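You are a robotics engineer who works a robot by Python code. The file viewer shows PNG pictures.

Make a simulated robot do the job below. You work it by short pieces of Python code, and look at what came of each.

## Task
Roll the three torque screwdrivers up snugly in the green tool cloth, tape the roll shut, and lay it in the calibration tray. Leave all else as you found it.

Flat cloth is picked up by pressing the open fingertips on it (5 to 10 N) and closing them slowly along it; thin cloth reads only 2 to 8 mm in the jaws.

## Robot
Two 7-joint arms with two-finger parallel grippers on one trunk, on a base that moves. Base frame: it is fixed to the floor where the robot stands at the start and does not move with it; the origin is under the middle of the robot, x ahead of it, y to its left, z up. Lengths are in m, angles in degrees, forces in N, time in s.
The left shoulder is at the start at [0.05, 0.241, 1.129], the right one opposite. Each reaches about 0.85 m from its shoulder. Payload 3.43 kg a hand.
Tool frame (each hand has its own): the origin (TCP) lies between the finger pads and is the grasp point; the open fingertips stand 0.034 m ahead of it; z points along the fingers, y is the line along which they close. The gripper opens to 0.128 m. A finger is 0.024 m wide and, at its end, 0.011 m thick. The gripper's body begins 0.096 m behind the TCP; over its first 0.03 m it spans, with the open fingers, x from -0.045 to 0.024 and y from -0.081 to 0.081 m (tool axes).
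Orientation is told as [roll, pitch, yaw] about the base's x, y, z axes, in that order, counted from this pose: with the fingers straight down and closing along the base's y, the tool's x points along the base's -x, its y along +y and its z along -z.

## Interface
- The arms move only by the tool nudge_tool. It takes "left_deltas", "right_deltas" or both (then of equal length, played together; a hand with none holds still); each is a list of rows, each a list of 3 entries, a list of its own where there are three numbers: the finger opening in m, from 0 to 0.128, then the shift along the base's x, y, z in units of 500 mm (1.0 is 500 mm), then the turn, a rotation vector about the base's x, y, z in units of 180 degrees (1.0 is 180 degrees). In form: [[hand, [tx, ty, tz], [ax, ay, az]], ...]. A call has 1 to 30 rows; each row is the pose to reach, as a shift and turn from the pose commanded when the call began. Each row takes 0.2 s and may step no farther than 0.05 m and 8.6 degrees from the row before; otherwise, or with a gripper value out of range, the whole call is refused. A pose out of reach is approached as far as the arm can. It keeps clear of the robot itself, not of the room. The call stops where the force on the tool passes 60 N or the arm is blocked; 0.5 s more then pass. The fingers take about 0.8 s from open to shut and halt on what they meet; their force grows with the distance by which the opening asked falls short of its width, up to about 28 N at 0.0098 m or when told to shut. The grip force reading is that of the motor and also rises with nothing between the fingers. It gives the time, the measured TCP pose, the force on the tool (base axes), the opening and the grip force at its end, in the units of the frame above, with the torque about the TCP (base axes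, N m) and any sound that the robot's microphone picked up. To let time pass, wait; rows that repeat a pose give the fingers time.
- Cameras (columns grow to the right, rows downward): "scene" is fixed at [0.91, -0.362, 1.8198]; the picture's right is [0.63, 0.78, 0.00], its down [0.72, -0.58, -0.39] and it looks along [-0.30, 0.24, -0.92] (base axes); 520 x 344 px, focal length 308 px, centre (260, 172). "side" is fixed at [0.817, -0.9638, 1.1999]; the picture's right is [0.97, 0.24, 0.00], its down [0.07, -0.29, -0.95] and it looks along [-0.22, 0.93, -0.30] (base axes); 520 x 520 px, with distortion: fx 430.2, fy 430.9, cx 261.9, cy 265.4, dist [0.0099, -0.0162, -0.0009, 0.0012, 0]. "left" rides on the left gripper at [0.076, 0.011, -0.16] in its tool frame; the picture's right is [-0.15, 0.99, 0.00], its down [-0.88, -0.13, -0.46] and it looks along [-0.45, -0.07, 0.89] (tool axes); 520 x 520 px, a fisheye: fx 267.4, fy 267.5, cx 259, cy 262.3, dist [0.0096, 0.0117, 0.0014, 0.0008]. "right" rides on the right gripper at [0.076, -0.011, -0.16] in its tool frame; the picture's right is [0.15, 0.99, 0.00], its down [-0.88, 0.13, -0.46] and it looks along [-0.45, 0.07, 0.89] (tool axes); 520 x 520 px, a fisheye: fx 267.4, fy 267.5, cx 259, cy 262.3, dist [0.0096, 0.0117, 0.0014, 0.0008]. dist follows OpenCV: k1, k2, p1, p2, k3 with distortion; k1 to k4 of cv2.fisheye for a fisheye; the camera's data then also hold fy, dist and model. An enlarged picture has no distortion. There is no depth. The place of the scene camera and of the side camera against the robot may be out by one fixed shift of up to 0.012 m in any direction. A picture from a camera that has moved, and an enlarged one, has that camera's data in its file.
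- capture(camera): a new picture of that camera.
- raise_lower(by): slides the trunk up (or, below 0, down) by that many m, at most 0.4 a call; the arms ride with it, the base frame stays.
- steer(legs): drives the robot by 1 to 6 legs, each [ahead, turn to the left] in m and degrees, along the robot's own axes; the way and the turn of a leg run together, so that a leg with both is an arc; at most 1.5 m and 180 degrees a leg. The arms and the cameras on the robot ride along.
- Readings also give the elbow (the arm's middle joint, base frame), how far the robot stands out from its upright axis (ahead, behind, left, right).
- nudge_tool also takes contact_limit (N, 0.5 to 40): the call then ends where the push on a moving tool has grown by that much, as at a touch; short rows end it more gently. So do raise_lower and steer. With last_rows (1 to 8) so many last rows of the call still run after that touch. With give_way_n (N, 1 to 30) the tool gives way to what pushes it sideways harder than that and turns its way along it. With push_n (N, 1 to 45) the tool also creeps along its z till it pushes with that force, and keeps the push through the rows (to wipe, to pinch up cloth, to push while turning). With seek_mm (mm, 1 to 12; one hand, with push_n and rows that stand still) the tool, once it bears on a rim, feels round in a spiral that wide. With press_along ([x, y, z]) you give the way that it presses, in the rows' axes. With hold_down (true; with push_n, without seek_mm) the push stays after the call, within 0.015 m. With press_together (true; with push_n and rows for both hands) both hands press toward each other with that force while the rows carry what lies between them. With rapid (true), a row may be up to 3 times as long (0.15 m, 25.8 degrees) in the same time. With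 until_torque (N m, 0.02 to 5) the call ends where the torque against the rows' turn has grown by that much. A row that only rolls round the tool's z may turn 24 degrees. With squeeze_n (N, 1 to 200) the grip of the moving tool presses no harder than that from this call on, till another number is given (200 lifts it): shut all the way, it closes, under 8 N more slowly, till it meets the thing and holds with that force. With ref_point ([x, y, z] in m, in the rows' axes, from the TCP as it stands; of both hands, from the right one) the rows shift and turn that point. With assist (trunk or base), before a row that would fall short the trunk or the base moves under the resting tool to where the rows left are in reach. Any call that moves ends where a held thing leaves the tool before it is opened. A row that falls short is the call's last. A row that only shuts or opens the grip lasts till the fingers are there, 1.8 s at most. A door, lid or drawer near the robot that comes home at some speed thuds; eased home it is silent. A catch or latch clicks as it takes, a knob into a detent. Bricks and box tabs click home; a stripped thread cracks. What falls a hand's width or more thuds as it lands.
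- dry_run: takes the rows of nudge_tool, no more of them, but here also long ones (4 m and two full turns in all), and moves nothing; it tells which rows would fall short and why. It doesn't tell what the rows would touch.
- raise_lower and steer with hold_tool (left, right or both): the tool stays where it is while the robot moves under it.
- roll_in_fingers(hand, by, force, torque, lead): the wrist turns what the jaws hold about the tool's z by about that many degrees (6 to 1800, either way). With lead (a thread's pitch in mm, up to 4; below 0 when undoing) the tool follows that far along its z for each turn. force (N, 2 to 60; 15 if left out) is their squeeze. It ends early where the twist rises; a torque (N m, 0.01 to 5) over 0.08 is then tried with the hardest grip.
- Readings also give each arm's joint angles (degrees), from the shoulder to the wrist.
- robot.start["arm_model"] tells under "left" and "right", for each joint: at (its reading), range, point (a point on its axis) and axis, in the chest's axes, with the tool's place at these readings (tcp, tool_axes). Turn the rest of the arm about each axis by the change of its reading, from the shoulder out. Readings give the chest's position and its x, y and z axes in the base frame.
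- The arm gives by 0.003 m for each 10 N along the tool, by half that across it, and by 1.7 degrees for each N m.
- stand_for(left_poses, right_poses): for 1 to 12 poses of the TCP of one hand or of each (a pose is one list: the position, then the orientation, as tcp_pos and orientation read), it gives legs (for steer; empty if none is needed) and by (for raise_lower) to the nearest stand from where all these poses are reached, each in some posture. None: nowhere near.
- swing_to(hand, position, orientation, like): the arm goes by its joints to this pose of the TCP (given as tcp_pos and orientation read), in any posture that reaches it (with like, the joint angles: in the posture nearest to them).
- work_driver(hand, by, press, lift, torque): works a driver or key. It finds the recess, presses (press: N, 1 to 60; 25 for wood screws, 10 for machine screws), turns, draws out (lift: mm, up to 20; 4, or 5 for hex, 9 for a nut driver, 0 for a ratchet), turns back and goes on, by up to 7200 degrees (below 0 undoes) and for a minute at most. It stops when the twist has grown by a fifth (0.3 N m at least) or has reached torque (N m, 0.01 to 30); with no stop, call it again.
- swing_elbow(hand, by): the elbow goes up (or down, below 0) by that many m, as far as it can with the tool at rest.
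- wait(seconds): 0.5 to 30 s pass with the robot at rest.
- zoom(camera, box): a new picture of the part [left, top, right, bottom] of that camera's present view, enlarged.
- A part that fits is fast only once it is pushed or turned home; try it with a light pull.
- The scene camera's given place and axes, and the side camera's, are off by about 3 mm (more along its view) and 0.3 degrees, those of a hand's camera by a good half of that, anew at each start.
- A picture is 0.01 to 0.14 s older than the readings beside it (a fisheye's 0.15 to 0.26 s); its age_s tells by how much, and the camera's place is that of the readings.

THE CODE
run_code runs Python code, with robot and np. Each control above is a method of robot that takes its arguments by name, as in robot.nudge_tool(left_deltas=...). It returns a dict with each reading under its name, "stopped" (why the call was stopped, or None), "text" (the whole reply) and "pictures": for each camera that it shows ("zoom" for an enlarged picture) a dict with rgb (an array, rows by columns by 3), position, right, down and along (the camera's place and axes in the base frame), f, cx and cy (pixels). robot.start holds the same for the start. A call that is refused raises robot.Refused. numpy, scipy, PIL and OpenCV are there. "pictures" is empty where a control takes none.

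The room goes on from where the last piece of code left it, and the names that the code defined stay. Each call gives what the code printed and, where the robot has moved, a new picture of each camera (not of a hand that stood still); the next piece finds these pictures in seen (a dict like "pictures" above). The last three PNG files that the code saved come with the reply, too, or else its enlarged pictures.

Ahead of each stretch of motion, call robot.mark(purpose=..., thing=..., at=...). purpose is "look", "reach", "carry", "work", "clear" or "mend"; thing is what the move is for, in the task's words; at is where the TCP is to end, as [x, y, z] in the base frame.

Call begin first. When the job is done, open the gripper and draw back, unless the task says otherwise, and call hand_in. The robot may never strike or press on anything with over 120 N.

Request:
begin()

```text
The code runs in /workdir/runs/start0.
time: 0.0
left_tcp_pos: [0.4344, 0.0725, 1.1573]
left_orientation: [-0.1, 0.0, 0.0]
left_contact_force: [-0.4, -1.0, 0.0]
left_torque: [0.01, 0.01, 0.0]
left_opening: 0.1278
left_grasp_force: 0.0
left_joint angles: [121.0, 18.8, -84.6, 79.0, -62.8, 109.5, -113.5]
left_elbow: [0.3061, 0.3221, 1.2848]
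right_tcp_pos: [0.3878, -0.2742, 1.1753]
right_orientation: [0.0, 0.0, 0.0]
right_contact_force: [0.2, 0.0, 0.4]
right_torque: [0.01, 0.02, -0.01]
right_opening: 0.128
right_grasp_force: 0.0
right_joint angles: [-16.3, 140.6, 39.8, 95.0, -40.6, 96.3, -146.5]
right_elbow: [0.1326, -0.4273, 1.36]
trunk travel left (down, up): [-0.3, 0.101]
robot x, y, heading: [-0.0012, 0.0022, -0.1]
stands out: [0.48, 0.28, 0.386, 0.503]
chest position: [-0.0004, 0.0004, 1.1281]
chest axes: [[1.0, 0.0, 0.0], [0.0, 1.0, 0.0], [0.0, 0.0, 1.0]]
at 0 s; pictures: scene, right, left, side
```

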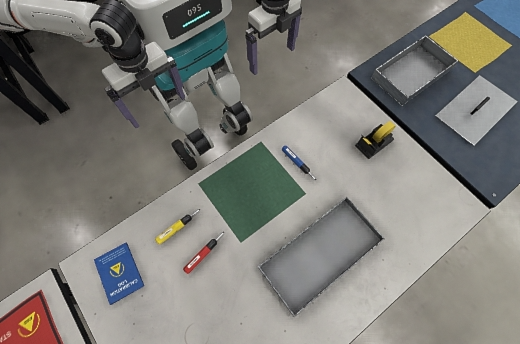

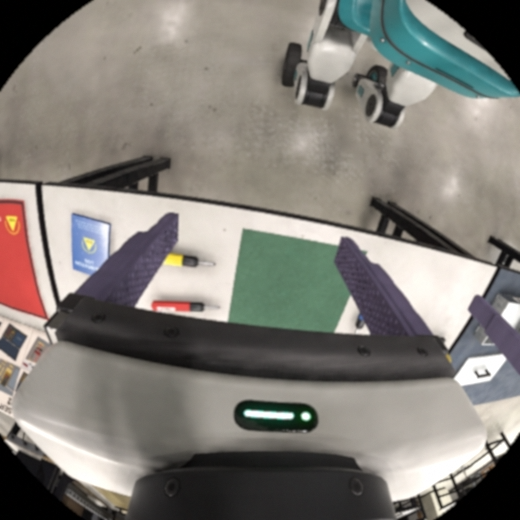

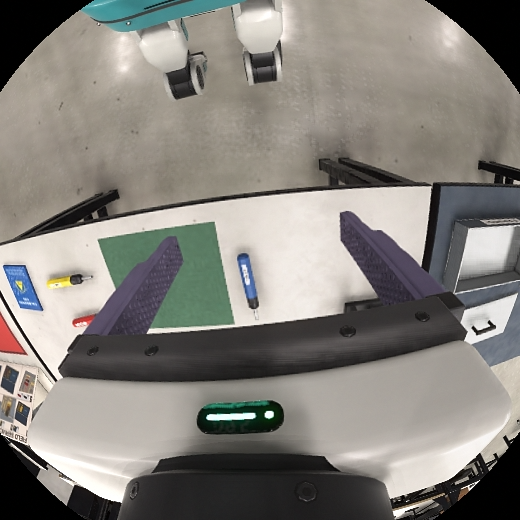

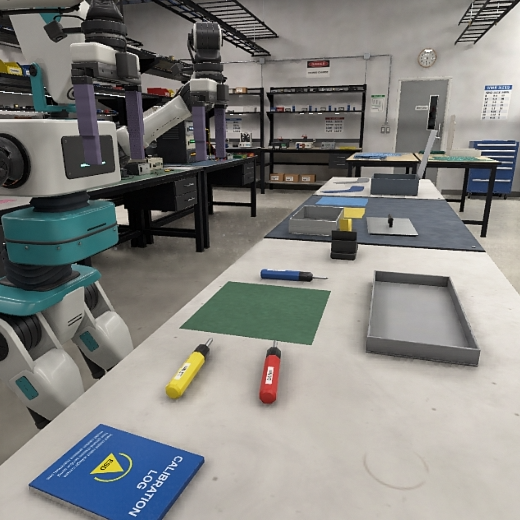

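```python
import json
s=robot.start
print(s.keys())
for k,v in s['pictures'].items():
    print(k,{a:(b if a!='rgb' else b.shape) for a,b in v.items()})
print(s['text'])
print(s['arm_model'])
from PIL import Image
Z={}
Z['d_scene']=robot.zoom(camera='scene',box=[340,105,410,175])['pictures']['zoom']
Z['d_side']=robot.zoom(camera='side',box=[305,205,385,285])['pictures']['zoom']
Z['all']=robot.zoom(camera='scene',box=[140,120,340,320])['pictures']['zoom']
print({a:(b if a!='rgb' else b.shape) for a,b in Z['all'].items()})
```

```text
dict_keys(['stopped', 'text', 'time', 'left_tcp_pos', 'left_orientation', 'left_contact_force', 'left_torque', 'left_opening', 'left_grasp_force', 'left_joint angles', 'left_elbow', 'right_tcp_pos', 'right_orientation', 'right_contact_force', 'right_torque', 'right_opening', 'right_grasp_force', 'right_joint angles', 'right_elbow', 'trunk travel left (down, up)', 'robot x, y, heading', 'stands out', 'chest position', 'chest axes', 'pictures', 'arm_model'])
scene {'position': array([ 0.91  , -0.362 ,  1.8198]), 'right': array([0.6271, 0.7789, 0.    ]), 'down': array([ 0.7188, -0.5787, -0.3853]), 'along': array([-0.3001,  0.2416, -0.9228]), 'f': 307.8, 'cx': 260.0, 'cy': 172.0, 'age_s': 0.066, 'rgb': (344, 520, 3)}
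right {'position': array([ 0.3138, -0.2863,  1.3347]), 'right': array([-1.465e-01,  9.892e-01, -1.000e-04]), 'down': array([0.8804, 0.1304, 0.4559]), 'along': array([ 0.451 ,  0.0667, -0.89  ]), 'f': 267.4, 'cx': 259.0, 'cy': 262.3, 'fy': 267.5, 'dist': array([0.0096, 0.0117, 0.0014, 0.0008]), 'model': 'fisheye', 'age_s': 0.177, 'rgb': (520, 520, 3)}
left {'position': array([0.3591, 0.0846, 1.3176]), 'right': array([1.457e-01, 9.893e-01, 4.000e-04]), 'down': array([ 0.8805, -0.1299,  0.456 ]), 'along': array([ 0.4512, -0.0661, -0.89  ]), 'f': 267.4, 'cx': 259.0, 'cy': 262.3, 'fy': 267.5, 'dist': array([0.0096, 0.0117, 0.0014, 0.0008]), 'model': 'fisheye', 'age_s': 0.247, 'rgb': (520, 520, 3)}
side {'position': array([ 0.817 , -0.9638,  1.1999]), 'right': array([0.9719, 0.2352, 0.    ]), 'down': array([ 0.0709, -0.2931, -0.9535]), 'along': array([-0.2243,  0.9267, -0.3015]), 'f': 430.2, 'cx': 261.9, 'cy': 265.4, 'fy': 430.9, 'dist': array([ 0.0099, -0.0162, -0.0009,  0.0012,  0.    ]), 'model': 'radial', 'age_s': 0.085, 'rgb': (520, 520, 3)}
time: 0.0
left_tcp_pos: [0.4344, 0.0725, 1.1573]
left_orientation: [-0.1, 0.0, 0.0]
left_contact_force: [-0.4, -1.0, 0.0]
left_torque: [0.01, 0.01, 0.0]
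left_opening: 0.1278
left_grasp_force: 0.0
left_joint angles: [121.0, 18.8, -84.6, 79.0, -62.8, 109.5, -113.5]
left_elbow: [0.3061, 0.3221, 1.2848]
right_tcp_pos: [0.3878, -0.2742, 1.1753]
right_orientation: [0.0, 0.0, 0.0]
right_contact_force: [0.2, 0.0, 0.4]
right_torque: [0.01, 0.02, -0.01]
right_opening: 0.128
right_grasp_force: 0.0
right_joint angles: [-16.3, 140.6, 39.8, 95.0, -40.6, 96.3, -146.5]
right_elbow: [0.1326, -0.4273, 1.36]
trunk travel left (down, up): [-0.3, 0.101]
robot x, y, heading: [-0.0012, 0.0022, -0.1]
stands out: [0.48, 0.28, 0.386, 0.503]
chest position: [-0.0004, 0.0004, 1.1281]
chest axes: [[1.0, 0.0, 0.0], [0.0, 1.0, 0.0], [0.0, 0.0, 1.0]]
{'left': {'at': [120.98, 18.78, -84.61, 78.97, -62.79, 109.47, -113.54], 'range': [[-66.0, 170.0], [-23.0, 147.0], [-147.0, 147.0], [2.0, 144.0], [-164.0, 164.0], [-115.0, 115.0], [-172.0, 172.0]], 'point': [[0.05, 0.1767, 0.0], [0.05, 0.2411, 0.0], [0.1255, 0.2711, 0.0453], [0.3062, 0.3221, 0.156], [0.3575, 0.2491, 0.1967], [0.4345, 0.0729, 0.2648], [0.4346, 0.0729, 0.2098]], 'axis': [[0.0, -1.0, 0.0], [-0.5147, 0.0, 0.8574], [-0.8117, -0.3219, -0.4873], [0.5383, -0.0889, -0.838], [-0.3776, 0.8636, -0.3342], [0.9162, 0.4007, 0.0004], [-0.0007, 0.0008, 1.0]], 'slides': [False, False, False, False, False, False, False], 'tcp': [0.4347, 0.0728, 0.0288], 'tool_axes': [[-1.0, -0.0014, -0.0007], [-0.0014, 1.0, -0.0008], [0.0007, -0.0008, -1.0]]}, 'right': {'at': [-16.31, 140.65, 39.83, 94.95, -40.64, 96.26, -146.5], 'range': [[-66.0, 170.0], [-23.0, 147.0], [-147.0, 147.0], [2.0, 144.0], [-164.0, 164.0], [-115.0, 115.0], [-172.0, 172.0]], 'point': [[0.05, -0.1768, 0.0], [0.05, -0.2412, 0.0], [0.0702, -0.3001, 0.069], [0.1343, -0.4278, 0.2335], [0.2197, -0.387, 0.2591], [0.3889, -0.2751, 0.2815], [0.3889, -0.2752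, 0.2265]], 'axis': [[0.0, -1.0, 0.0], [-0.9598, 0.0, 0.2808], [0.2171, -0.6341, 0.7421], [-0.478, 0.5938, 0.6472], [0.8292, 0.5482, 0.1094], [-0.5515, 0.8342, -0.0003], [0.0004, 0.0, -1.0]], 'slides': [False, False, False, False, False, False, False], 'tcp': [0.389, -0.2752, 0.0455], 'tool_axes': [[-1.0, 0.0006, -0.0004], [0.0006, 1.0, 0.0], [0.0004, 0.0, -1.0]]}}
{'position': array([ 0.91  , -0.362 ,  1.8198]), 'right': array([0.6271, 0.7789, 0.    ]), 'down': array([ 0.7188, -0.5787, -0.3853]), 'along': array([-0.3001,  0.2416, -0.9228]), 'f': 529.4, 'cx': 294.4, 'cy': 89.4, 'age_s': 0.066, 'rgb': (344, 520, 3)}
at 0 s; pictures: 002_zoom.png, 003_zoom.png, 004_zoom.png
```

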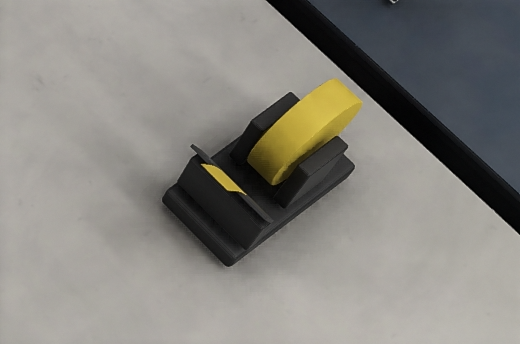

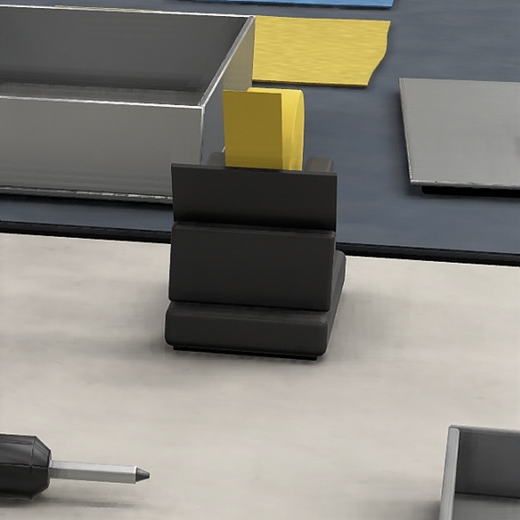

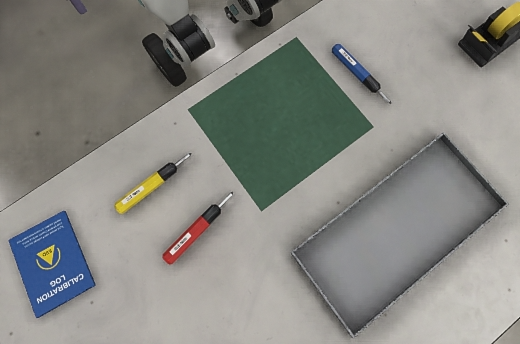

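```python
import cv2
from scipy.spatial.transform import Rotation as Rot
def ray(p,u,v):
    fy=p.get('fy',p['f'])
    m=p.get('model')
    if m=='fisheye':
        K=np.array([[p['f'],0,p['cx']],[0,fy,p['cy']],[0,0,1]])
        xd=(u-p['cx'])/p['f']; yd=(v-p['cy'])/fy
        td=np.hypot(xd,yd); k=p['dist']; t=td
        for _ in range(20):
            t=td/(1+k[0]*t**2+k[1]*t**4+k[2]*t**6+k[3]*t**8)
        s=np.sin(t)/max(td,1e-9)
        d=np.array([xd*s,yd*s,np.cos(t)])
    elif m=='radial':
        K=np.array([[p['f'],0,p['cx']],[0,fy,p['cy']],[0,0,1]])
        x,y=cv2.undistortPoints(np.array([[[u,v]]],float),K,np.array(p['dist']))[0,0]
        d=np.array([x,y,1])
    else:
        d=np.array([(u-p['cx'])/p['f'],(v-p['cy'])/fy,1])
    w=d[0]*p['right']+d[1]*p['down']+d[2]*p['along']
    return np.array(p['position']),w/np.linalg.norm(w)
def onz(p,u,v,z):
    o,d=ray(p,u,v); return o+d*(z-o[2])/d[2]
def tri(*obs):
    A=np.zeros((3,3));b=np.zeros(3);rs=[]
    for p,u,v in obs:
        o,d=ray(p,u,v);M=np.eye(3)-np.outer(d,d);A+=M;b+=M@o;rs.append((o,M))
    x=np.linalg.solve(A,b)
    return x,[round(float(np.linalg.norm(M@(x-o))),4) for o,M in rs]
def proj(p,X):
    X=np.array(X,float)-p['position']
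    x,y,z=X@p['right'],X@p['down'],X@p['along']
    fy=p.get('fy',p['f']); m=p.get('model')
    if m=='fisheye':
        r=np.hypot(x,y);t=np.arctan2(r,z);k=p['dist']
        td=t*(1+k[0]*t**2+k[1]*t**4+k[2]*t**6+k[3]*t**8)
        return np.array([p['cx']+p['f']*td*x/r,p['cy']+fy*td*y/r])
    x/=z;y/=z
    if m=='radial':
        k1,k2,p1,p2,k3=p['dist'];r2=x*x+y*y;q=1+k1*r2+k2*r2**2
        x,y=x*q+2*p1*x*y+p2*(r2+2*x*x),y*q+p1*(r2+2*y*y)+2*p2*x*y
    return np.array([p['cx']+p['f']*x,p['cy']+fy*y])
np.set_printoptions(precision=4,suppress=True)
P=s['pictures']
def zm(cam,box):
    return robot.zoom(camera=cam,box=[int(round(b)) for b in box])['pictures']['zoom']
Z['c_side']=zm('side',[150,230,350,430])
Z['c_left']=zm('left',[90,180,290,380])
Z['c_right']=zm('right',[140,180,380,400])
```

```text
at 0 s; pictures: 005_zoom.png, 006_zoom.png, 007_zoom.png
```

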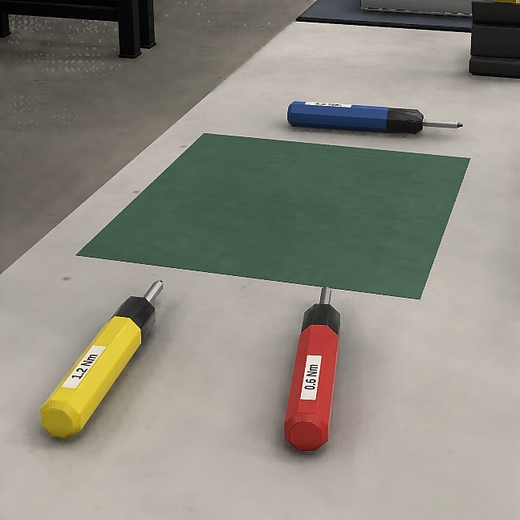

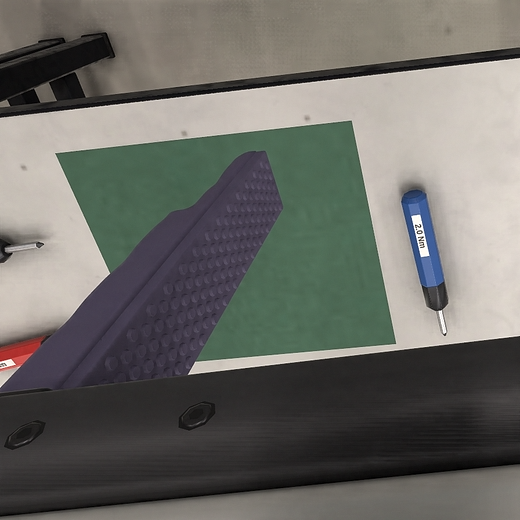

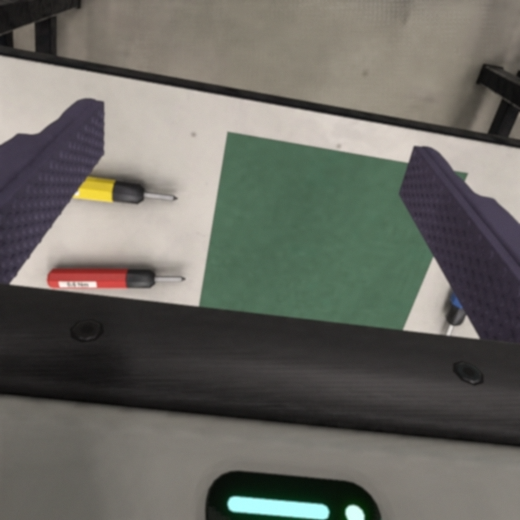

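```python
A,S_,L,R=Z['all'],Z['c_side'],Z['c_left'],Z['c_right']
print('near-right',tri((A,188,109),(S_,76,255),(L,55,153),(R,227,132)))
print('near-left',tri((A,297,37),(S_,204,133),(L,352,121),(R,467,173)))
print('far-left',tri((A,373,127),(S_,471,158),(L,396,343)))
print('far-right',tri((A,262,211),(S_,420,299)))
print('hand only NR',tri((L,55,153),(R,227,132)))
print('hand only NL',tri((L,352,121),(R,467,173)))
print('fixed only NR',tri((A,188,109),(S_,76,255)))
print('fixed only NL',tri((A,297,37),(S_,204,133)))
print('fixed only FL',tri((A,373,127),(S_,471,158)))
print('ytip',tri((A,191,154),(S_,161,281),(L,45,244),(R,177,198)))
print('rtip',tri((A,233,192),(R,186,279)))
print('btip',tri((A,391,103),(S_,463,125),(L,445,337)))
Z['y_scene']=zm('scene',[145,195,235,285])
Z['b_scene']=zm('scene',[265,130,335,195])
Z['t_scene']=zm('scene',[245,185,395,325])
```

```text
near-right (array([ 0.4942, -0.2918,  0.8441]), [0.004, 0.0028, 0.0032, 0.0])
near-left (array([ 0.5036, -0.0238,  0.844 ]), [0.0041, 0.0037, 0.0037, 0.0015])
far-left (array([ 0.7514, -0.0322,  0.8446]), [0.0054, 0.0043, 0.0041])
far-right (array([ 0.7439, -0.3034,  0.8492]), [0.0003, 0.0003])
hand only NR (array([ 0.4952, -0.2918,  0.8393]), [0.0007, 0.0007])
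hand only NL (array([ 0.5051, -0.0217,  0.837 ]), [0.0003, 0.0003])
fixed only NR (array([ 0.4971, -0.296 ,  0.8495]), [0.0007, 0.0007])
fixed only NL (array([ 0.5071, -0.0302,  0.8502]), [0.0006, 0.0006])
fixed only FL (array([ 0.7529, -0.0399,  0.8513]), [0.0018, 0.0018])
ytip (array([ 0.5763, -0.3374,  0.8541]), [0.0059, 0.0043, 0.0047, 0.0012])
rtip (array([ 0.684 , -0.3213,  0.8532]), [0.0028, 0.0028])
btip (array([0.7392, 0.023 , 0.8571]), [0.0044, 0.003, 0.0031])
at 0 s; pictures: 008_zoom.png, 009_zoom.png, 010_zoom.png
```

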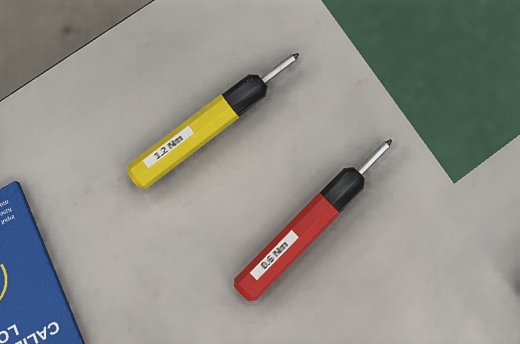

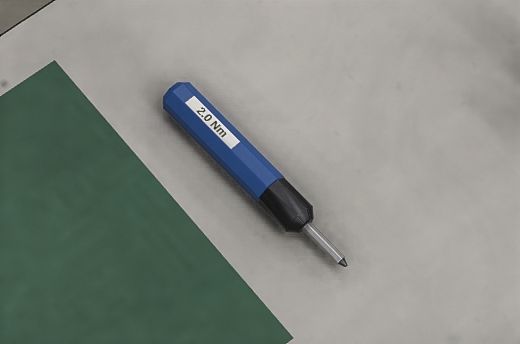

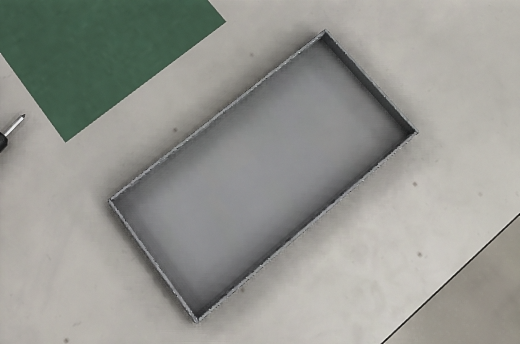

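```python
SH=np.array([-0.002,0.006,-0.010])
def fx(p):
    q=dict(p); q['position']=np.array(p['position'])+SH; return q
TZ=0.840
Z['d2_scene']=zm('scene',[352,115,402,163])
Z['d2_side']=zm('side',[320,212,370,262])
Z['t_side']=zm('side',[345,245,495,395])
```

```text
at 0 s; pictures: 011_zoom.png, 012_zoom.png, 013_zoom.png
```

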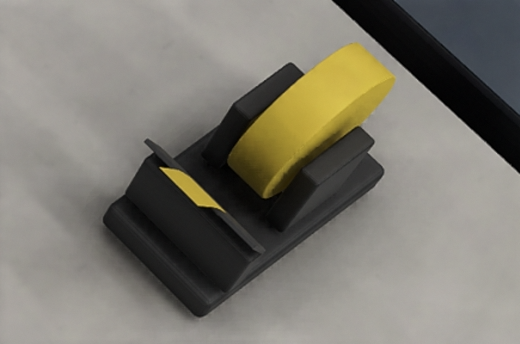

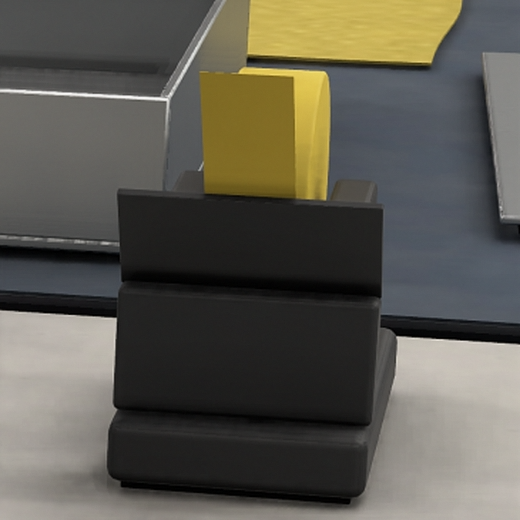

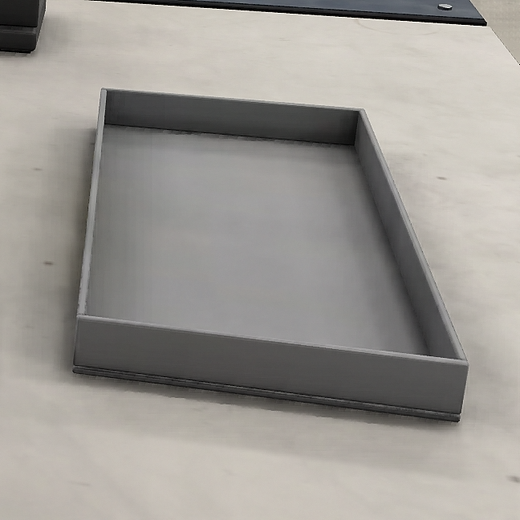

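```python
D,DS=fx(Z['d2_scene']),fx(Z['d2_side'])
print('tab top -x',tri((D,160,168),(DS,201,72)))
print('tab top +x',tri((D,198,205),(DS,294,77)))
print('tab base -x',tri((D,178,169),(DS,204,194)))
print('tab base +x',tri((D,218,208),(DS,296,198)))
print('blade -x',tri((D,145,141),(DS,118,189)))
print('blade +x',tri((D,261,253),(DS,383,205)))
print('tower top -x',tri((D,127,178),(DS,119,285)))
print('base -x',tri((D,104,215),(DS,109,430)))
print('base +x',tri((D,199,312),(DS,369,445)))
for u,v in [(104,222),(197,318),(384,176)]: print('foot',onz(D,u,v,TZ+0.004))
T,TS=fx(Z['t_scene']),fx(Z['t_side'])
print('tray',tri((T,109,200),(TS,77,315)),tri((T,197,323),(TS,468,362)),tri((T,418,132),(TS,365,109)),tri((T,324,30),(TS,102,88)))
Y,B=fx(Z['y_scene']),fx(Z['b_scene'])
zc=TZ+0.013
for n,p,a,b in [('y',Y,(135,178),(299,54)),('r',Y,(243,293),(391,140)),('b',B,(174,93),(347,266))]:
    a=onz(p,*a,zc);b=onz(p,*b,zc);d=b-a
    print(n,a,b,np.linalg.norm(d),np.degrees(np.arctan2(d[1],d[0])))
print('w',np.linalg.norm(onz(Y,222,96,zc)-onz(Y,239,118,zc)),np.linalg.norm(onz(B,259,199,zc)-onz(B,283,178,zc)))
Af=fx(A)
for u,v in [(188,109),(297,37),(373,127),(262,211)]: print('cloth',onz(Af,u,v,TZ))
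for u,v in [(0,212),(322,0)]: print('edge',onz(Af,u,v,TZ))
def up(img,box,k,name):
    im=Image.fromarray(img).crop(box); im=im.resize((im.width*k,im.height*k),Image.BICUBIC); im.save(name)
up(Z['d2_scene']['rgb'],(90,110,330,330),4,'a.png')
Z['d_left']=zm('left',[330,270,410,330])
Image.fromarray(Z['d_left']['rgb']).save('b.png')
Z['o']=zm('scene',[360,20,520,160]);Image.fromarray(Z['o']['rgb']).save('c.png')
```

```text
tab top -x (array([0.7478, 0.1877, 0.9627]), [0.0018, 0.0018])
tab top +x (array([0.7709, 0.1873, 0.9626]), [0.002, 0.002])
tab base -x (array([0.7472, 0.2182, 0.9243]), [0.0031, 0.0031])
tab base +x (array([0.7718, 0.2176, 0.9245]), [0.0024, 0.0024])
blade -x (array([0.7262, 0.2171, 0.9244]), [0.0017, 0.0017])
blade +x (array([0.7969, 0.2167, 0.9236]), [0.0002, 0.0002])
tower top -x (array([0.7288, 0.2126, 0.8993]), [0.0009, 0.0009])
base -x (array([0.7279, 0.2146, 0.8586]), [0.0009, 0.0009])
base +x (array([0.7948, 0.2113, 0.8602]), [0.0026, 0.0026])
foot [0.727  0.2206 0.844 ]
foot [0.7918 0.2181 0.844 ]
foot [0.7961 0.3473 0.844 ]
tray (array([ 0.8327, -0.3013,  0.8691]), [0.0005, 0.0005]) (array([ 0.9996, -0.3075,  0.8693]), [0.0002, 0.0002]) (array([1.0115, 0.046 , 0.8697]), [0.0018, 0.0018]) (array([0.8444, 0.0494, 0.8703]), [0.0013, 0.0013])
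y [ 0.5793 -0.4973  0.853 ] [ 0.5771 -0.3358  0.853 ] 0.16148442985461461 90.80349946295057
r [ 0.7079 -0.4786  0.853 ] [ 0.6838 -0.3185  0.853 ] 0.1618234802879971 98.54628998466475
b [0.5769 0.0168 0.853 ] [0.738  0.0223 0.853 ] 0.16117143392394176 1.9388175320796235
w 0.02423862305614089 0.021890520651221157
cloth [ 0.4945 -0.2901  0.84  ]
cloth [ 0.5044 -0.0242  0.84  ]
cloth [ 0.7488 -0.0333  0.84  ]
cloth [ 0.7417 -0.2975  0.84  ]
edge [ 0.4458 -0.668   0.84  ]
edge [0.4684 0.0736 0.84  ]
at 0 s; pictures: a.png, b.png, c.png
```

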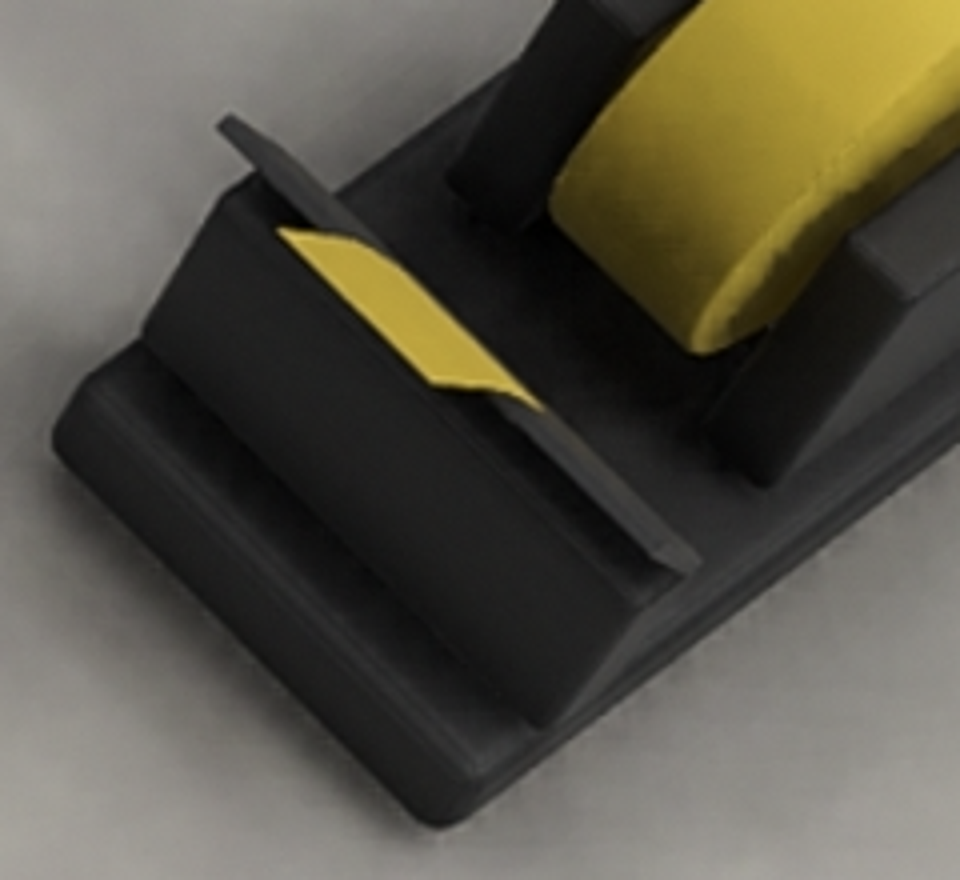

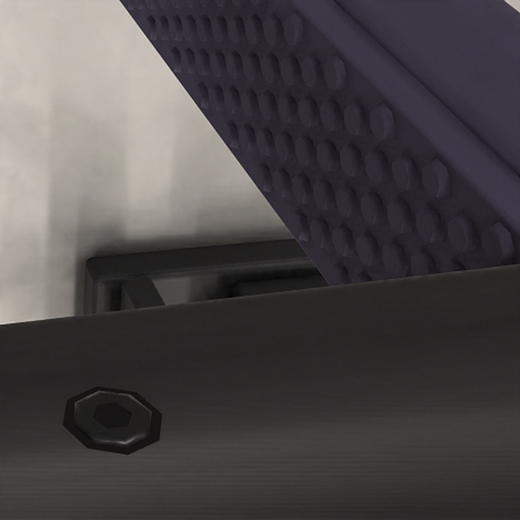

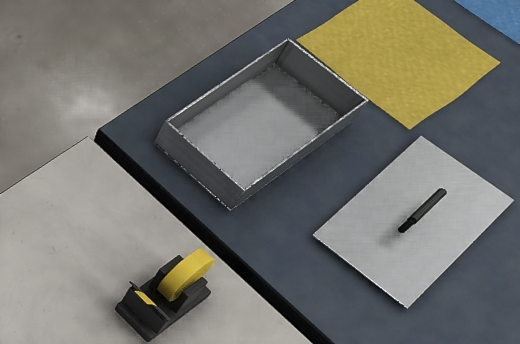

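```python
Lp=[[0.63,0.02,0.88,0,0,2],[0.745,-0.05,0.875,0,0,88],[0.51,-0.045,0.875,0,0,88],[0.76,0.19,0.96,-38,0,180]]
Rp=[[0.578,-0.43,0.88,0,0,-89],[0.70,-0.42,0.88,0,0,-82],[0.735,-0.28,0.875,0,0,-92],[0.50,-0.27,0.875,0,0,-92]]
for lp,rp in [(Lp,Rp),(Lp,Rp+[[0.90,-0.14,0.885,0,0,-92]])]:
    try:
        r=robot.stand_for(left_poses=lp,right_poses=rp);print(r['text'])
    except Exception as e: print('E',e)
a=zm('side',[0,0,260,260]); b=zm('side',[0,190,260,450]); c=zm('scene',[90,0,330,180])
```

```text
legs: [[0.0, -33.7], [0.2704, 0.0], [0.0, 33.7]]
by: 0.0
legs: None
by: None
at 0 s; pictures: scene, side, 018_zoom.png, 019_zoom.png, 020_zoom.png
```

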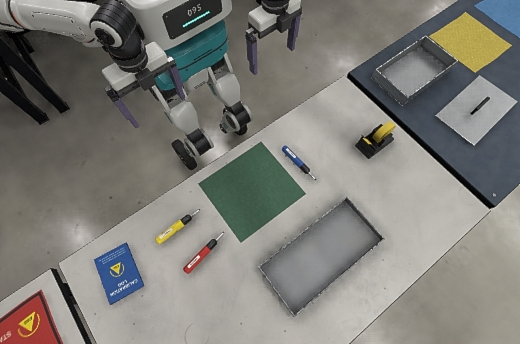

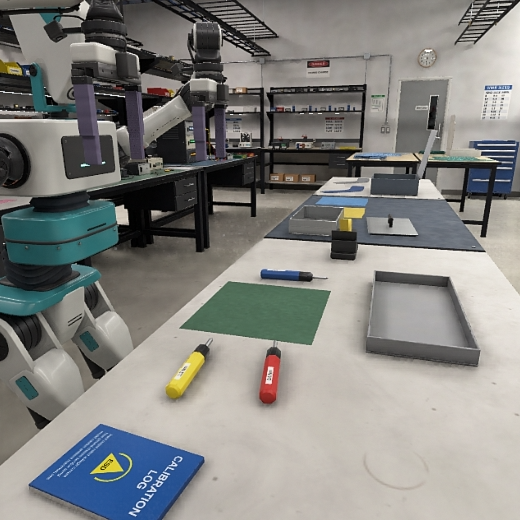

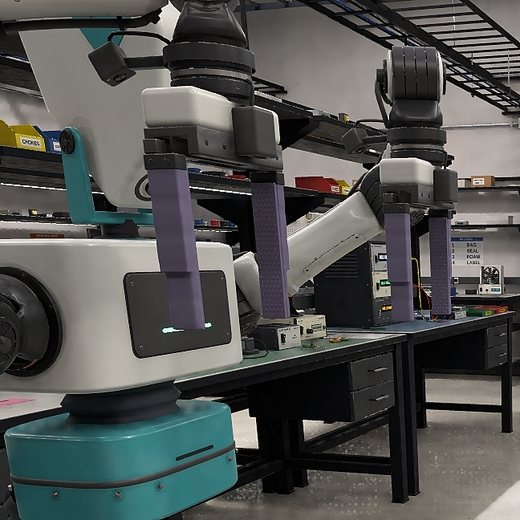

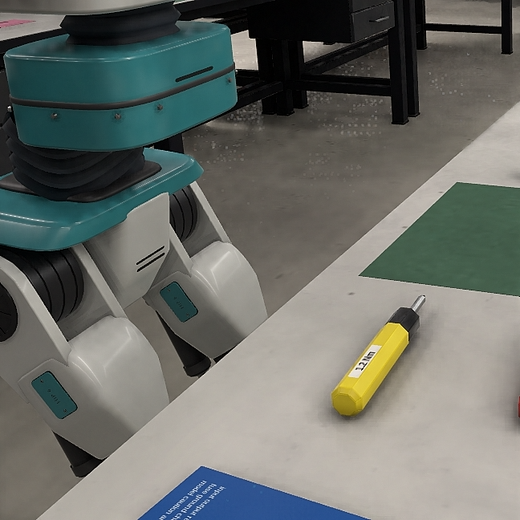

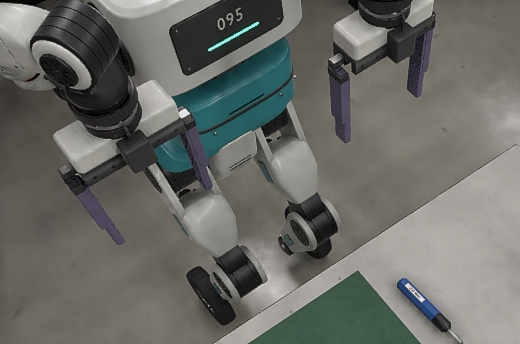

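```python
af,bf,cf=fx(a),fx(b),fx(c)
print('screen',tri((cf,296,42),(af,231,343)),tri((cf,186,72),(af,137,357)))
print('waist slot',tri((cf,258,88),(bf,213,69)))
from scipy.optimize import least_squares
AM=s['arm_model']
R0=np.diag([-1.,1,-1])
def ori2R(o): return Rot.from_euler('xyz',o,degrees=True).as_matrix()@R0
def R2ori(R): return Rot.from_matrix(R@R0.T).as_euler('xyz',degrees=True)
def fk(h,q):
    m=AM[h];R=np.eye(3);t=np.zeros(3);pts=[]
    for i in range(7):
        p=np.array(m['point'][i]);ax=np.array(m['axis'][i]);ax=ax/np.linalg.norm(ax)
        pts.append(R@p+t)
        Ri=Rot.from_rotvec(ax*np.radians(q[i]-m['at'][i])).as_matrix()
        t=t+R@(p-Ri@p);R=R@Ri
    return R@np.array(m['tcp'])+t,R@np.array(m['tool_axes']).T,pts
def ik(h,pos,Rt,chest,q0,head=0):
    Rc=Rot.from_euler('z',head,degrees=True).as_matrix()
    pos=Rc.T@(np.array(pos)-chest);Rt=Rc.T@Rt
    rg=np.array(AM[h]['range'])
    def f(q):
        p,R,_=fk(h,q)
        return np.r_[(p-pos)*1000,np.degrees(Rot.from_matrix(R@Rt.T).as_rotvec())*3,(q-q0)*0.01]
    r=least_squares(f,np.clip(q0,rg[:,0]+1,rg[:,1]-1),bounds=(rg[:,0],rg[:,1]))
    return r.x,np.linalg.norm(r.fun[:3]),np.linalg.norm(r.fun[3:6])/3
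for h in AM:
    _,_,pts=fk(h,AM[h]['at']);print(h,np.linalg.norm(pts[3]-pts[1]),np.linalg.norm(pts[5]-pts[3]))
ch=np.array([0.24,-0.14,1.128])
for h,ps in (('left',Lp[:3]+[[0.62,-0.17,0.88,0,0,88],[0.76,0.19,0.96,38,0,0],[0.76,0.19,0.96,-38,0,180]]),('right',Rp+[[0.62,-0.17,0.88,0,0,-92],[0.90,-0.14,0.885,0,0,-92],[0.90,-0.14,0.885,15,0,-92]])):
    q=np.array(AM[h]['at'])
    for p in ps:
        q,e,ea=ik(h,p[:3],ori2R(p[3:]),ch,q)
        print(h,p,q.round(0),round(e,1),round(ea,1),ori2R(p[3:])[:,2].round(2))
```

```text
screen (array([0.175 , 0.0866, 1.0748]), [0.0154, 0.0154]) (array([ 0.148 , -0.0958,  1.0838]), [0.0034, 0.0034])
waist slot (array([0.1383, 0.0365, 0.953 ]), [0.0099, 0.0099])
left 0.3107015288021609 0.3006642146980581
right 0.31056126609736767 0.3007365125820276
left [0.63, 0.02, 0.88, 0, 0, 2] [  97.   43. -100.  118.  -88.   83. -104.] 0.0 0.0 [ 0.  0. -1.]
left [0.745, -0.05, 0.875, 0, 0, 88] [  95.   22. -101.   84.  -84.   82.  -31.] 0.0 0.0 [ 0.  0. -1.]
left [0.51, -0.045, 0.875, 0, 0, 88] [  97.   32. -101.  136.  -91.   81.   12.] 0.0 0.0 [ 0.  0. -1.]
left [0.62, -0.17, 0.88, 0, 0, 88] [ 95.   9. -97.  99. -86.  83.  -2.] 0.0 0.0 [ 0.  0. -1.]
left [0.76, 0.19, 0.96, 38, 0, 0] [ 112.   31. -120.   86.  -95.  103. -132.] 0.0 0.0 [ 0.    0.62 -0.79]
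left [0.76, 0.19, 0.96, -38, 0, 180] [ 105.   33. -110.   86. -102.  109.   47.] 0.0 0.0 [ 0.    0.62 -0.79]
right [0.578, -0.43, 0.88, 0, 0, -89] [-28. 147.   6. 130. -61.  37. -47.] 0.0 0.0 [ 0.  0. -1.]
right [0.7, -0.42, 0.88, 0, 0, -82] [-46. 147.  23. 103. -55.  51. -63.] 0.0 0.0 [ 0.  0. -1.]
right [0.735, -0.28, 0.875, 0, 0, -92] [-66. 147.  55.  99. -73.  60. -31.] 16.5 6.6 [ 0.  0. -1.]
right [0.5, -0.27, 0.875, 0, 0, -92] [-61. 147.  59. 142. -86.  62.  13.] 0.0 0.0 [ 0.  0. -1.]
right [0.62, -0.17, 0.88, 0, 0, -92] [-66. 147.  63. 122. -80.  54.  -6.] 37.7 14.1 [ 0.  0. -1.]
right [0.9, -0.14, 0.885, 0, 0, -92] [-66. 147.  55.  95. -74.  35. -34.] 127.8 34.2 [ 0.  0. -1.]
right [0.9, -0.14, 0.885, 15, 0, -92] [-66. 147.  55.  98. -90.  31. -24.] 120.6 28.6 [ 0.26 -0.01 -0.97]
at 0 s; pictures: none, as the robot has not moved
```

```python
ch=np.array([0.24,-0.14,1.128])
rng=np.random.default_rng(0)
def multi(h,p,n=25,chest=None):
    out=[]
    rg=np.array(AM[h]['range'])
    for i in range(n):
        q0=rng.uniform(rg[:,0]*0.8,rg[:,1]*0.8)
        q,e,ea=ik(h,p[:3],ori2R(p[3:]),ch if chest is None else chest,q0)
        if e<1 and ea<0.5: out.append(q)
    return out
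for p in ([0.735,-0.25,0.875,0,0,88],[0.735,-0.25,0.875,0,0,-92]):
    print(p)
    for q in sorted(multi('right',p,30),key=lambda q:(np.sign(q[5]),np.sign(q[2]),q[0])):
        print('  ',q.round(0),(fk('right',q)[2][3]+ch).round(2))
```

```text
[0.735, -0.25, 0.875, 0, 0, 88]
   [  61.   18.  -51.   89.   59. -115.  -34.] [ 0.56 -0.46  0.99]
   [  61.   18.  -51.   89.   59. -115.  -34.] [ 0.56 -0.46  0.99]
   [  61.   18.  -51.   89.   59. -115.  -34.] [ 0.56 -0.46  0.99]
   [  63.   20.  -54.   89.   62. -113.  -33.] [ 0.56 -0.47  1.  ]
   [  68.   22.  -61.   89.   68. -108.  -30.] [ 0.56 -0.48  1.03]
   [  69.   23.  -63.   89.   69. -107.  -30.] [ 0.57 -0.49  1.03]
   [  61.   18.  -51.   89. -121.  115.  146.] [ 0.56 -0.46  0.99]
   [  61.   18.  -51.   89. -121.  115.  146.] [ 0.56 -0.46  0.99]
   [  61.   18.  -51.   89. -121.  115.  146.] [ 0.56 -0.46  0.99]
   [  61.   18.  -51.   89. -121.  115.  146.] [ 0.56 -0.46  0.99]
   [  61.   18.  -51.   89. -121.  115.  146.] [ 0.56 -0.46  0.99]
   [  61.   18.  -51.   89. -121.  115.  146.] [ 0.56 -0.46  0.99]
   [ 125.    7. -147.   89.  -41.   50.  136.] [ 0.55 -0.41  1.29]
   [ 125.    7. -147.   89.  -41.   50.  136.] [ 0.55 -0.41  1.29]
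[0.735, -0.25, 0.875, 0, 0, -92]
   [  61.   18.  -51.   89.   59. -115.  146.] [ 0.56 -0.46  0.99]
   [  61.   18.  -51.   89.   59. -115.  146.] [ 0.56 -0.46  0.99]
   [  61.   18.  -51.   89.   59. -115.  146.] [ 0.56 -0.46  0.99]
   [  64.   20.  -56.   89.   63. -112.  148.] [ 0.56 -0.47  1.01]
   [  69.   23.  -63.   89.   69. -107.  150.] [ 0.57 -0.49  1.03]
   [  76.   26.  -73.   89.   77. -100.  152.] [ 0.57 -0.5   1.06]
   [ 87.  27. -89.  89.  87. -90. 154.] [ 0.57 -0.5   1.11]
   [ 87.  27. -90.  89.  88. -89. 154.] [ 0.57 -0.5   1.12]
   [  95.   27. -100.   89.   94.  -83.  153.] [ 0.58 -0.5   1.15]
   [  96.   26. -101.   89.   95.  -82.  153.] [ 0.58 -0.5   1.15]
   [  96.   26. -101.   89.   96.  -81.  153.] [ 0.58 -0.5   1.15]
   [ 112.   20. -125.   89.  114.  -65.  149.] [ 0.57 -0.47  1.23]
   [  64.   20.  -56.   89. -116.  111.  -32.] [ 0.56 -0.47  1.01]
   [ 86.  27. -88.  89. -93.  90. -26.] [ 0.57 -0.5   1.11]
   [  97.   26. -103.   89.  -83.   80.  -27.] [ 0.58 -0.5   1.16]
   [  99.   26. -105.   89.  -82.   79.  -27.] [ 0.58 -0.5   1.17]
   [ 102.   25. -110.   89.  -78.   76.  -27.] [ 0.57 -0.49  1.18]
   [ 125.    7. -147.   89.  -41.   50.  -44.] [ 0.55 -0.41  1.29]
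at 0 s; pictures: none, as the robot has not moved
```

```python
qa=np.array(AM['right']['at'])
for yaw,q0 in ((-89,[97,55,-100,120,-85,82,-60]),(91,[97,55,-100,120,95,-82,-60])):
    qb,e,ea=ik('right',[0.578,-0.43,0.98],ori2R([0,0,yaw]),ch,np.array(q0,float));print(qb.round(0),e)
    for t in np.linspace(0,1,9):
        p,R,pts=fk('right',qa+(qb-qa)*t);print('  ',(p+ch).round(2),R[:,2].round(2),(pts[3]+ch).round(2))
```

```text
[110.  71. -94. 128. -75.  98. -34.] 0.0008896281837258267
   [ 0.63 -0.42  1.17] [ 0.  0. -1.] [ 0.37 -0.57  1.36]
   [ 0.6  -0.5   1.17] [ 0.06  0.01 -1.  ] [ 0.31 -0.61  1.34]
   [ 0.57 -0.56  1.14] [ 0.09  0.08 -0.99] [ 0.26 -0.64  1.3 ]
   [ 0.55 -0.58  1.1 ] [ 0.09  0.17 -0.98] [ 0.24 -0.66  1.25]
   [ 0.55 -0.57  1.05] [ 0.07  0.26 -0.96] [ 0.25 -0.68  1.19]
   [ 0.56 -0.53  1.01] [ 0.03  0.3  -0.95] [ 0.27 -0.69  1.15]
   [ 0.57 -0.49  0.99] [-0.02  0.28 -0.96] [ 0.32 -0.69  1.13]
   [ 0.57 -0.45  0.98] [-0.03  0.18 -0.98] [ 0.36 -0.68  1.14]
   [ 0.58 -0.43  0.98] [-0.  0. -1.] [ 0.4  -0.67  1.17]
[110.  71. -94. 128. 105. -98. -34.] 0.000889738890184709
   [ 0.63 -0.42  1.17] [ 0.  0. -1.] [ 0.37 -0.57  1.36]
   [ 0.65 -0.39  1.22] [ 0.29  0.5  -0.81] [ 0.31 -0.61  1.34]
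   [ 0.69 -0.41  1.3 ] [ 0.6   0.73 -0.33] [ 0.26 -0.64  1.3 ]
   [ 0.72 -0.49  1.36] [0.82 0.56 0.14] [ 0.24 -0.66  1.25]
   [ 0.75 -0.58  1.34] [0.94 0.22 0.26] [ 0.25 -0.68  1.19]
   [ 0.78 -0.6   1.24] [ 1.    0.03 -0.01] [ 0.27 -0.69  1.15]
   [ 0.78 -0.53  1.11] [ 0.89  0.1  -0.45] [ 0.32 -0.69  1.13]
   [ 0.7  -0.45  1.02] [ 0.51  0.18 -0.84] [ 0.36 -0.68  1.14]
   [ 0.58 -0.43  0.98] [-0.  0. -1.] [ 0.4  -0.67  1.17]
at 0 s; pictures: none, as the robot has not moved
```

```python
def ony(p,u,v,y):
    o,d=ray(p,u,v); return o+d*(y-o[1])/d[1]
for u,v in [(87,57),(112,42),(110,85),(135,72)]: print(ony(af,u,v,-0.30)-np.array([0.3878,-0.2742,1.1753]))
st={k:s[k] for k in s if k!='pictures'}
CMD={h:(np.array(s[h+'_tcp_pos']),ori2R(s[h+'_orientation'])) for h in('left','right')}
def row(h,pos,R,op):
    p0,Rr=CMD[h]
    return [float(op),((np.array(pos)-p0)/0.5).tolist(),(Rot.from_matrix(R@Rr.T).as_rotvec()/np.pi).tolist()]
for sp in (0.24,0.22,0.20):
    r=robot.dry_run(left_deltas=[row('left',[0.40,sp/2,1.0],ori2R([0,0,90]),0.1)],right_deltas=[row('right',[0.40,-sp/2,1.1],ori2R([0,0,-90]),0.1)])
    print(sp,r['text'])
```

```text
[-0.088  -0.0258  0.1666]
[-0.0635 -0.0258  0.1759]
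[-0.0704 -0.0258  0.1458]
[-0.0463 -0.0258  0.1541]
0.24 right hand would fall short: row 1 (row 1: joint 2 at its end (1 is at the shoulder); short by 0.007 m and 2.0 degrees; another posture of the arm reaches the last pose; with assist the robot looks for a place from which the rows are in reach)
0.22 right hand would fall short: row 1 (row 1: joint 2 at its end (1 is at the shoulder); short by 0.019 m and 8.0 degrees; another posture of the arm reaches the last pose; with assist the robot looks for a place from which the rows are in reach)
0.2 right hand would fall short: row 1 (row 1: joint 2 at its end (1 is at the shoulder); short by 0.03 m and 13.0 degrees; another posture of the arm reaches the last pose; with assist the robot looks for a place from which the rows are in reach)
at 0 s; pictures: scene, side
```

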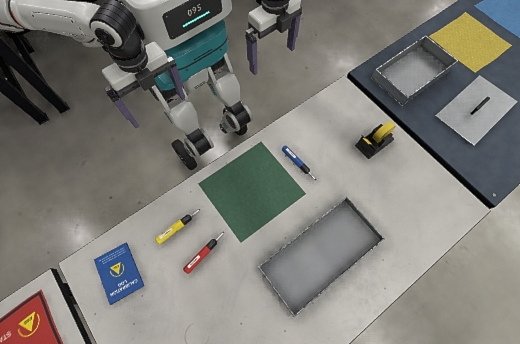

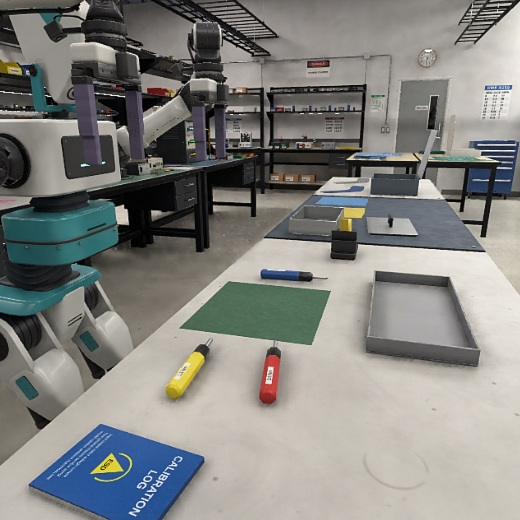

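```python
def drive_end(legs,x=-0.0012,y=0.0022,h=-0.1):
    for L_,a_ in legs:
        for i in range(200):
            h+=a_/400; x+=L_/200*np.cos(np.radians(h)); y+=L_/200*np.sin(np.radians(h)); h+=a_/400
    return x,y,h
legs=[[0.04,-37],[0.2,0],[0.04,35.1]]
print(drive_end(legs))
robot.mark(purpose='reach',thing='torque screwdrivers and tool cloth',at=[0.61,-0.43,1.175])
r=robot.steer(legs=legs);print(r['text'])
```

```text
(np.float64(0.23267957090872976), np.float64(-0.14415629258926763), -2.000000000000288)
time: 5.3
left_tcp_pos: [0.6673, -0.0898, 1.158]
left_orientation: [-0.2, 0.0, -2.1]
left_contact_force: [0.0, 0.4, -0.3]
left_torque: [-0.05, 0.01, 0.0]
left_opening: 0.1278
left_grasp_force: 0.1
left_joint angles: [120.9, 18.7, -84.5, 78.9, -62.8, 109.5, -113.5]
left_elbow: [0.5493, 0.1643, 1.2819]
right_tcp_pos: [0.6077, -0.4355, 1.1745]
right_orientation: [0.0, 0.0, -2.2]
right_contact_force: [0.4, 0.1, -0.3]
right_torque: [0.04, -0.01, 0.01]
right_opening: 0.128
right_grasp_force: 0.0
right_joint angles: [-16.3, 140.6, 39.8, 95.0, -40.7, 96.2, -146.5]
right_elbow: [0.3486, -0.5782, 1.3596]
trunk travel left (down, up): [-0.3, 0.101]
robot x, y, heading: [0.2298, -0.1456, -1.9]
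stands out: [0.48, 0.28, 0.386, 0.502]
chest position: [0.2309, -0.1456, 1.1272]
chest axes: [[0.9993, -0.0385, 0.0], [0.0385, 0.9993, -0.0002], [0.0, 0.0002, 1.0]]
at 5 s; pictures: scene, right, left, side
```

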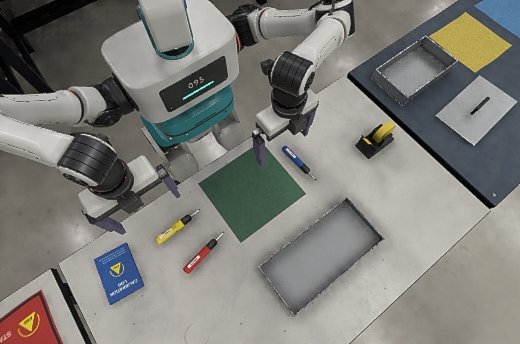

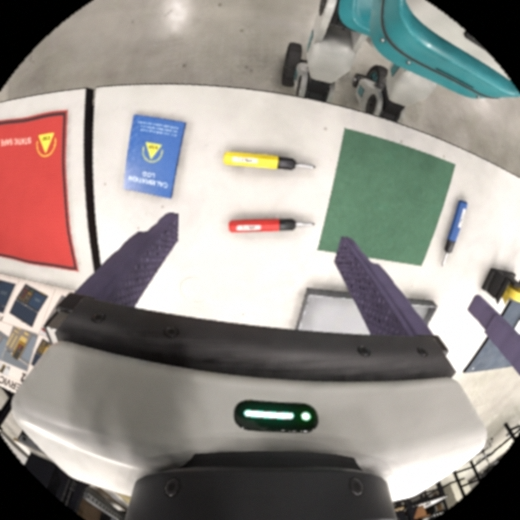

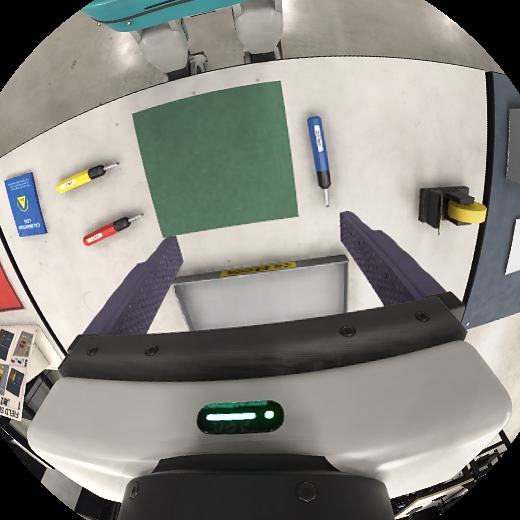

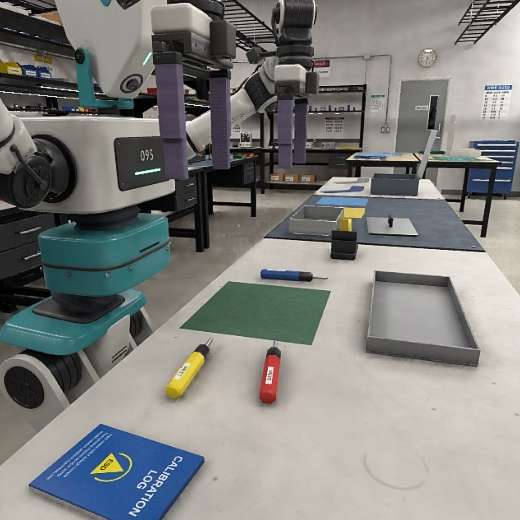

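```python
st={k:r[k] for k in r if k!='pictures'}
Z['l_disp']=zm('left',[410,170,500,250])
Z['l_cloth']=zm('left',[120,60,350,290])
Z['r_drv']=zm('right',[210,100,410,300])
```

```text
at 5 s; pictures: 028_zoom.png, 029_zoom.png, 030_zoom.png
```

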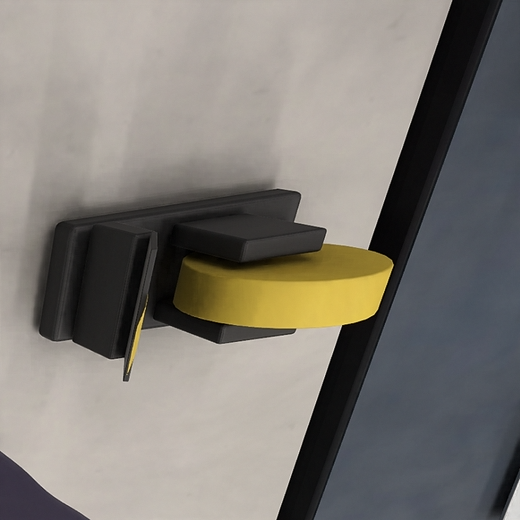

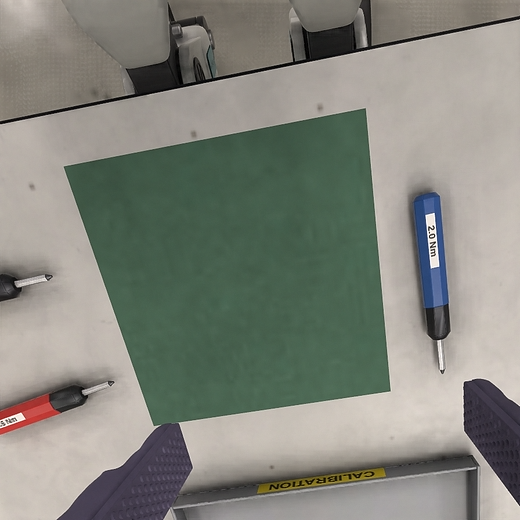

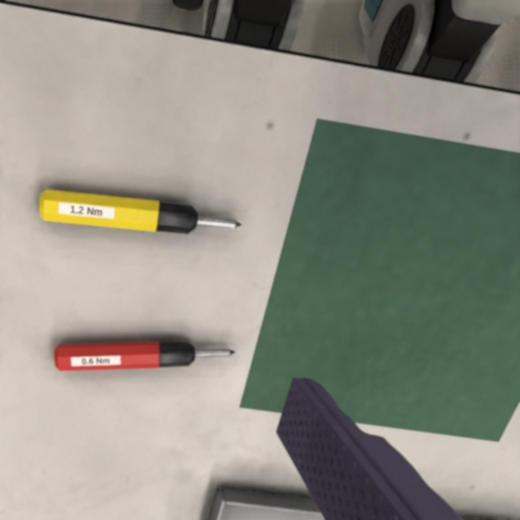

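```python
L2,R2=Z['l_cloth'],Z['r_drv']
print('NR',tri((L,55,153),(R,227,132),(L2,64,166),(R2,317,119)))
print('NL',tri((L,352,121),(R,467,173),(L2,366.5,108)))
print('FL',tri((L,396,343),(L2,390.5,391),(R2,498,441)))
print('FR',tri((L2,152,426),(R2,240,407)))
print('ytip',tri((L,45,244),(R,177,198),(L2,54,277),(R2,242,225)))
print('rtip',tri((R,186,279),(L2,115,382),(R2,236,352)))
print('btip',tri((L,445,337),(L2,442,375)))
for n,p,a_,b_ in [('y',R2,(40,205),(242,225)),('r',R2,(55,357),(236,352)),('b',L2,(426,195),(442,375))]:
    a_=onz(p,*a_,0.852);b_=onz(p,*b_,0.852);d=b_-a_
    print(n,a_,b_,np.linalg.norm(d),np.degrees(np.arctan2(d[1],d[0])))
print('w',np.linalg.norm(onz(R2,160,201,.852)-onz(R2,157,231,.852)),np.linalg.norm(onz(R2,160,341,.852)-onz(R2,159,367,.852)),np.linalg.norm(onz(L2,424,308,.852)-onz(L2,449,306,.852)))
print('collar',onz(R2,159,216,.852),onz(R2,197,220,.852),onz(R2,160,354,.852),onz(L2,437,307,.852))
```

```text
Traceback (most recent call last):
  File "code13", line 3, in <module>
    print('NR',tri((L,55,153),(R,227,132),(L2,64,166),(R2,317,119)))
               ~~~^^^^^^^^^^^^^^^^^^^^^^^^^^^^^^^^^^^^^^^^^^^^^^^^^
  File "code2", line 28, in tri
    o,d=ray(p,u,v);M=np.eye(3)-np.outer(d,d);A+=M;b+=M@o;rs.append((o,M))
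        ~~~^^^^^^^
  File "code2", line 5, in ray
    fy=p.get('fy',p['f'])
       ^^^^^
AttributeError: 'numpy.ndarray' object has no attribute 'get'
at 5 s; pictures: none, as the robot has not moved
```

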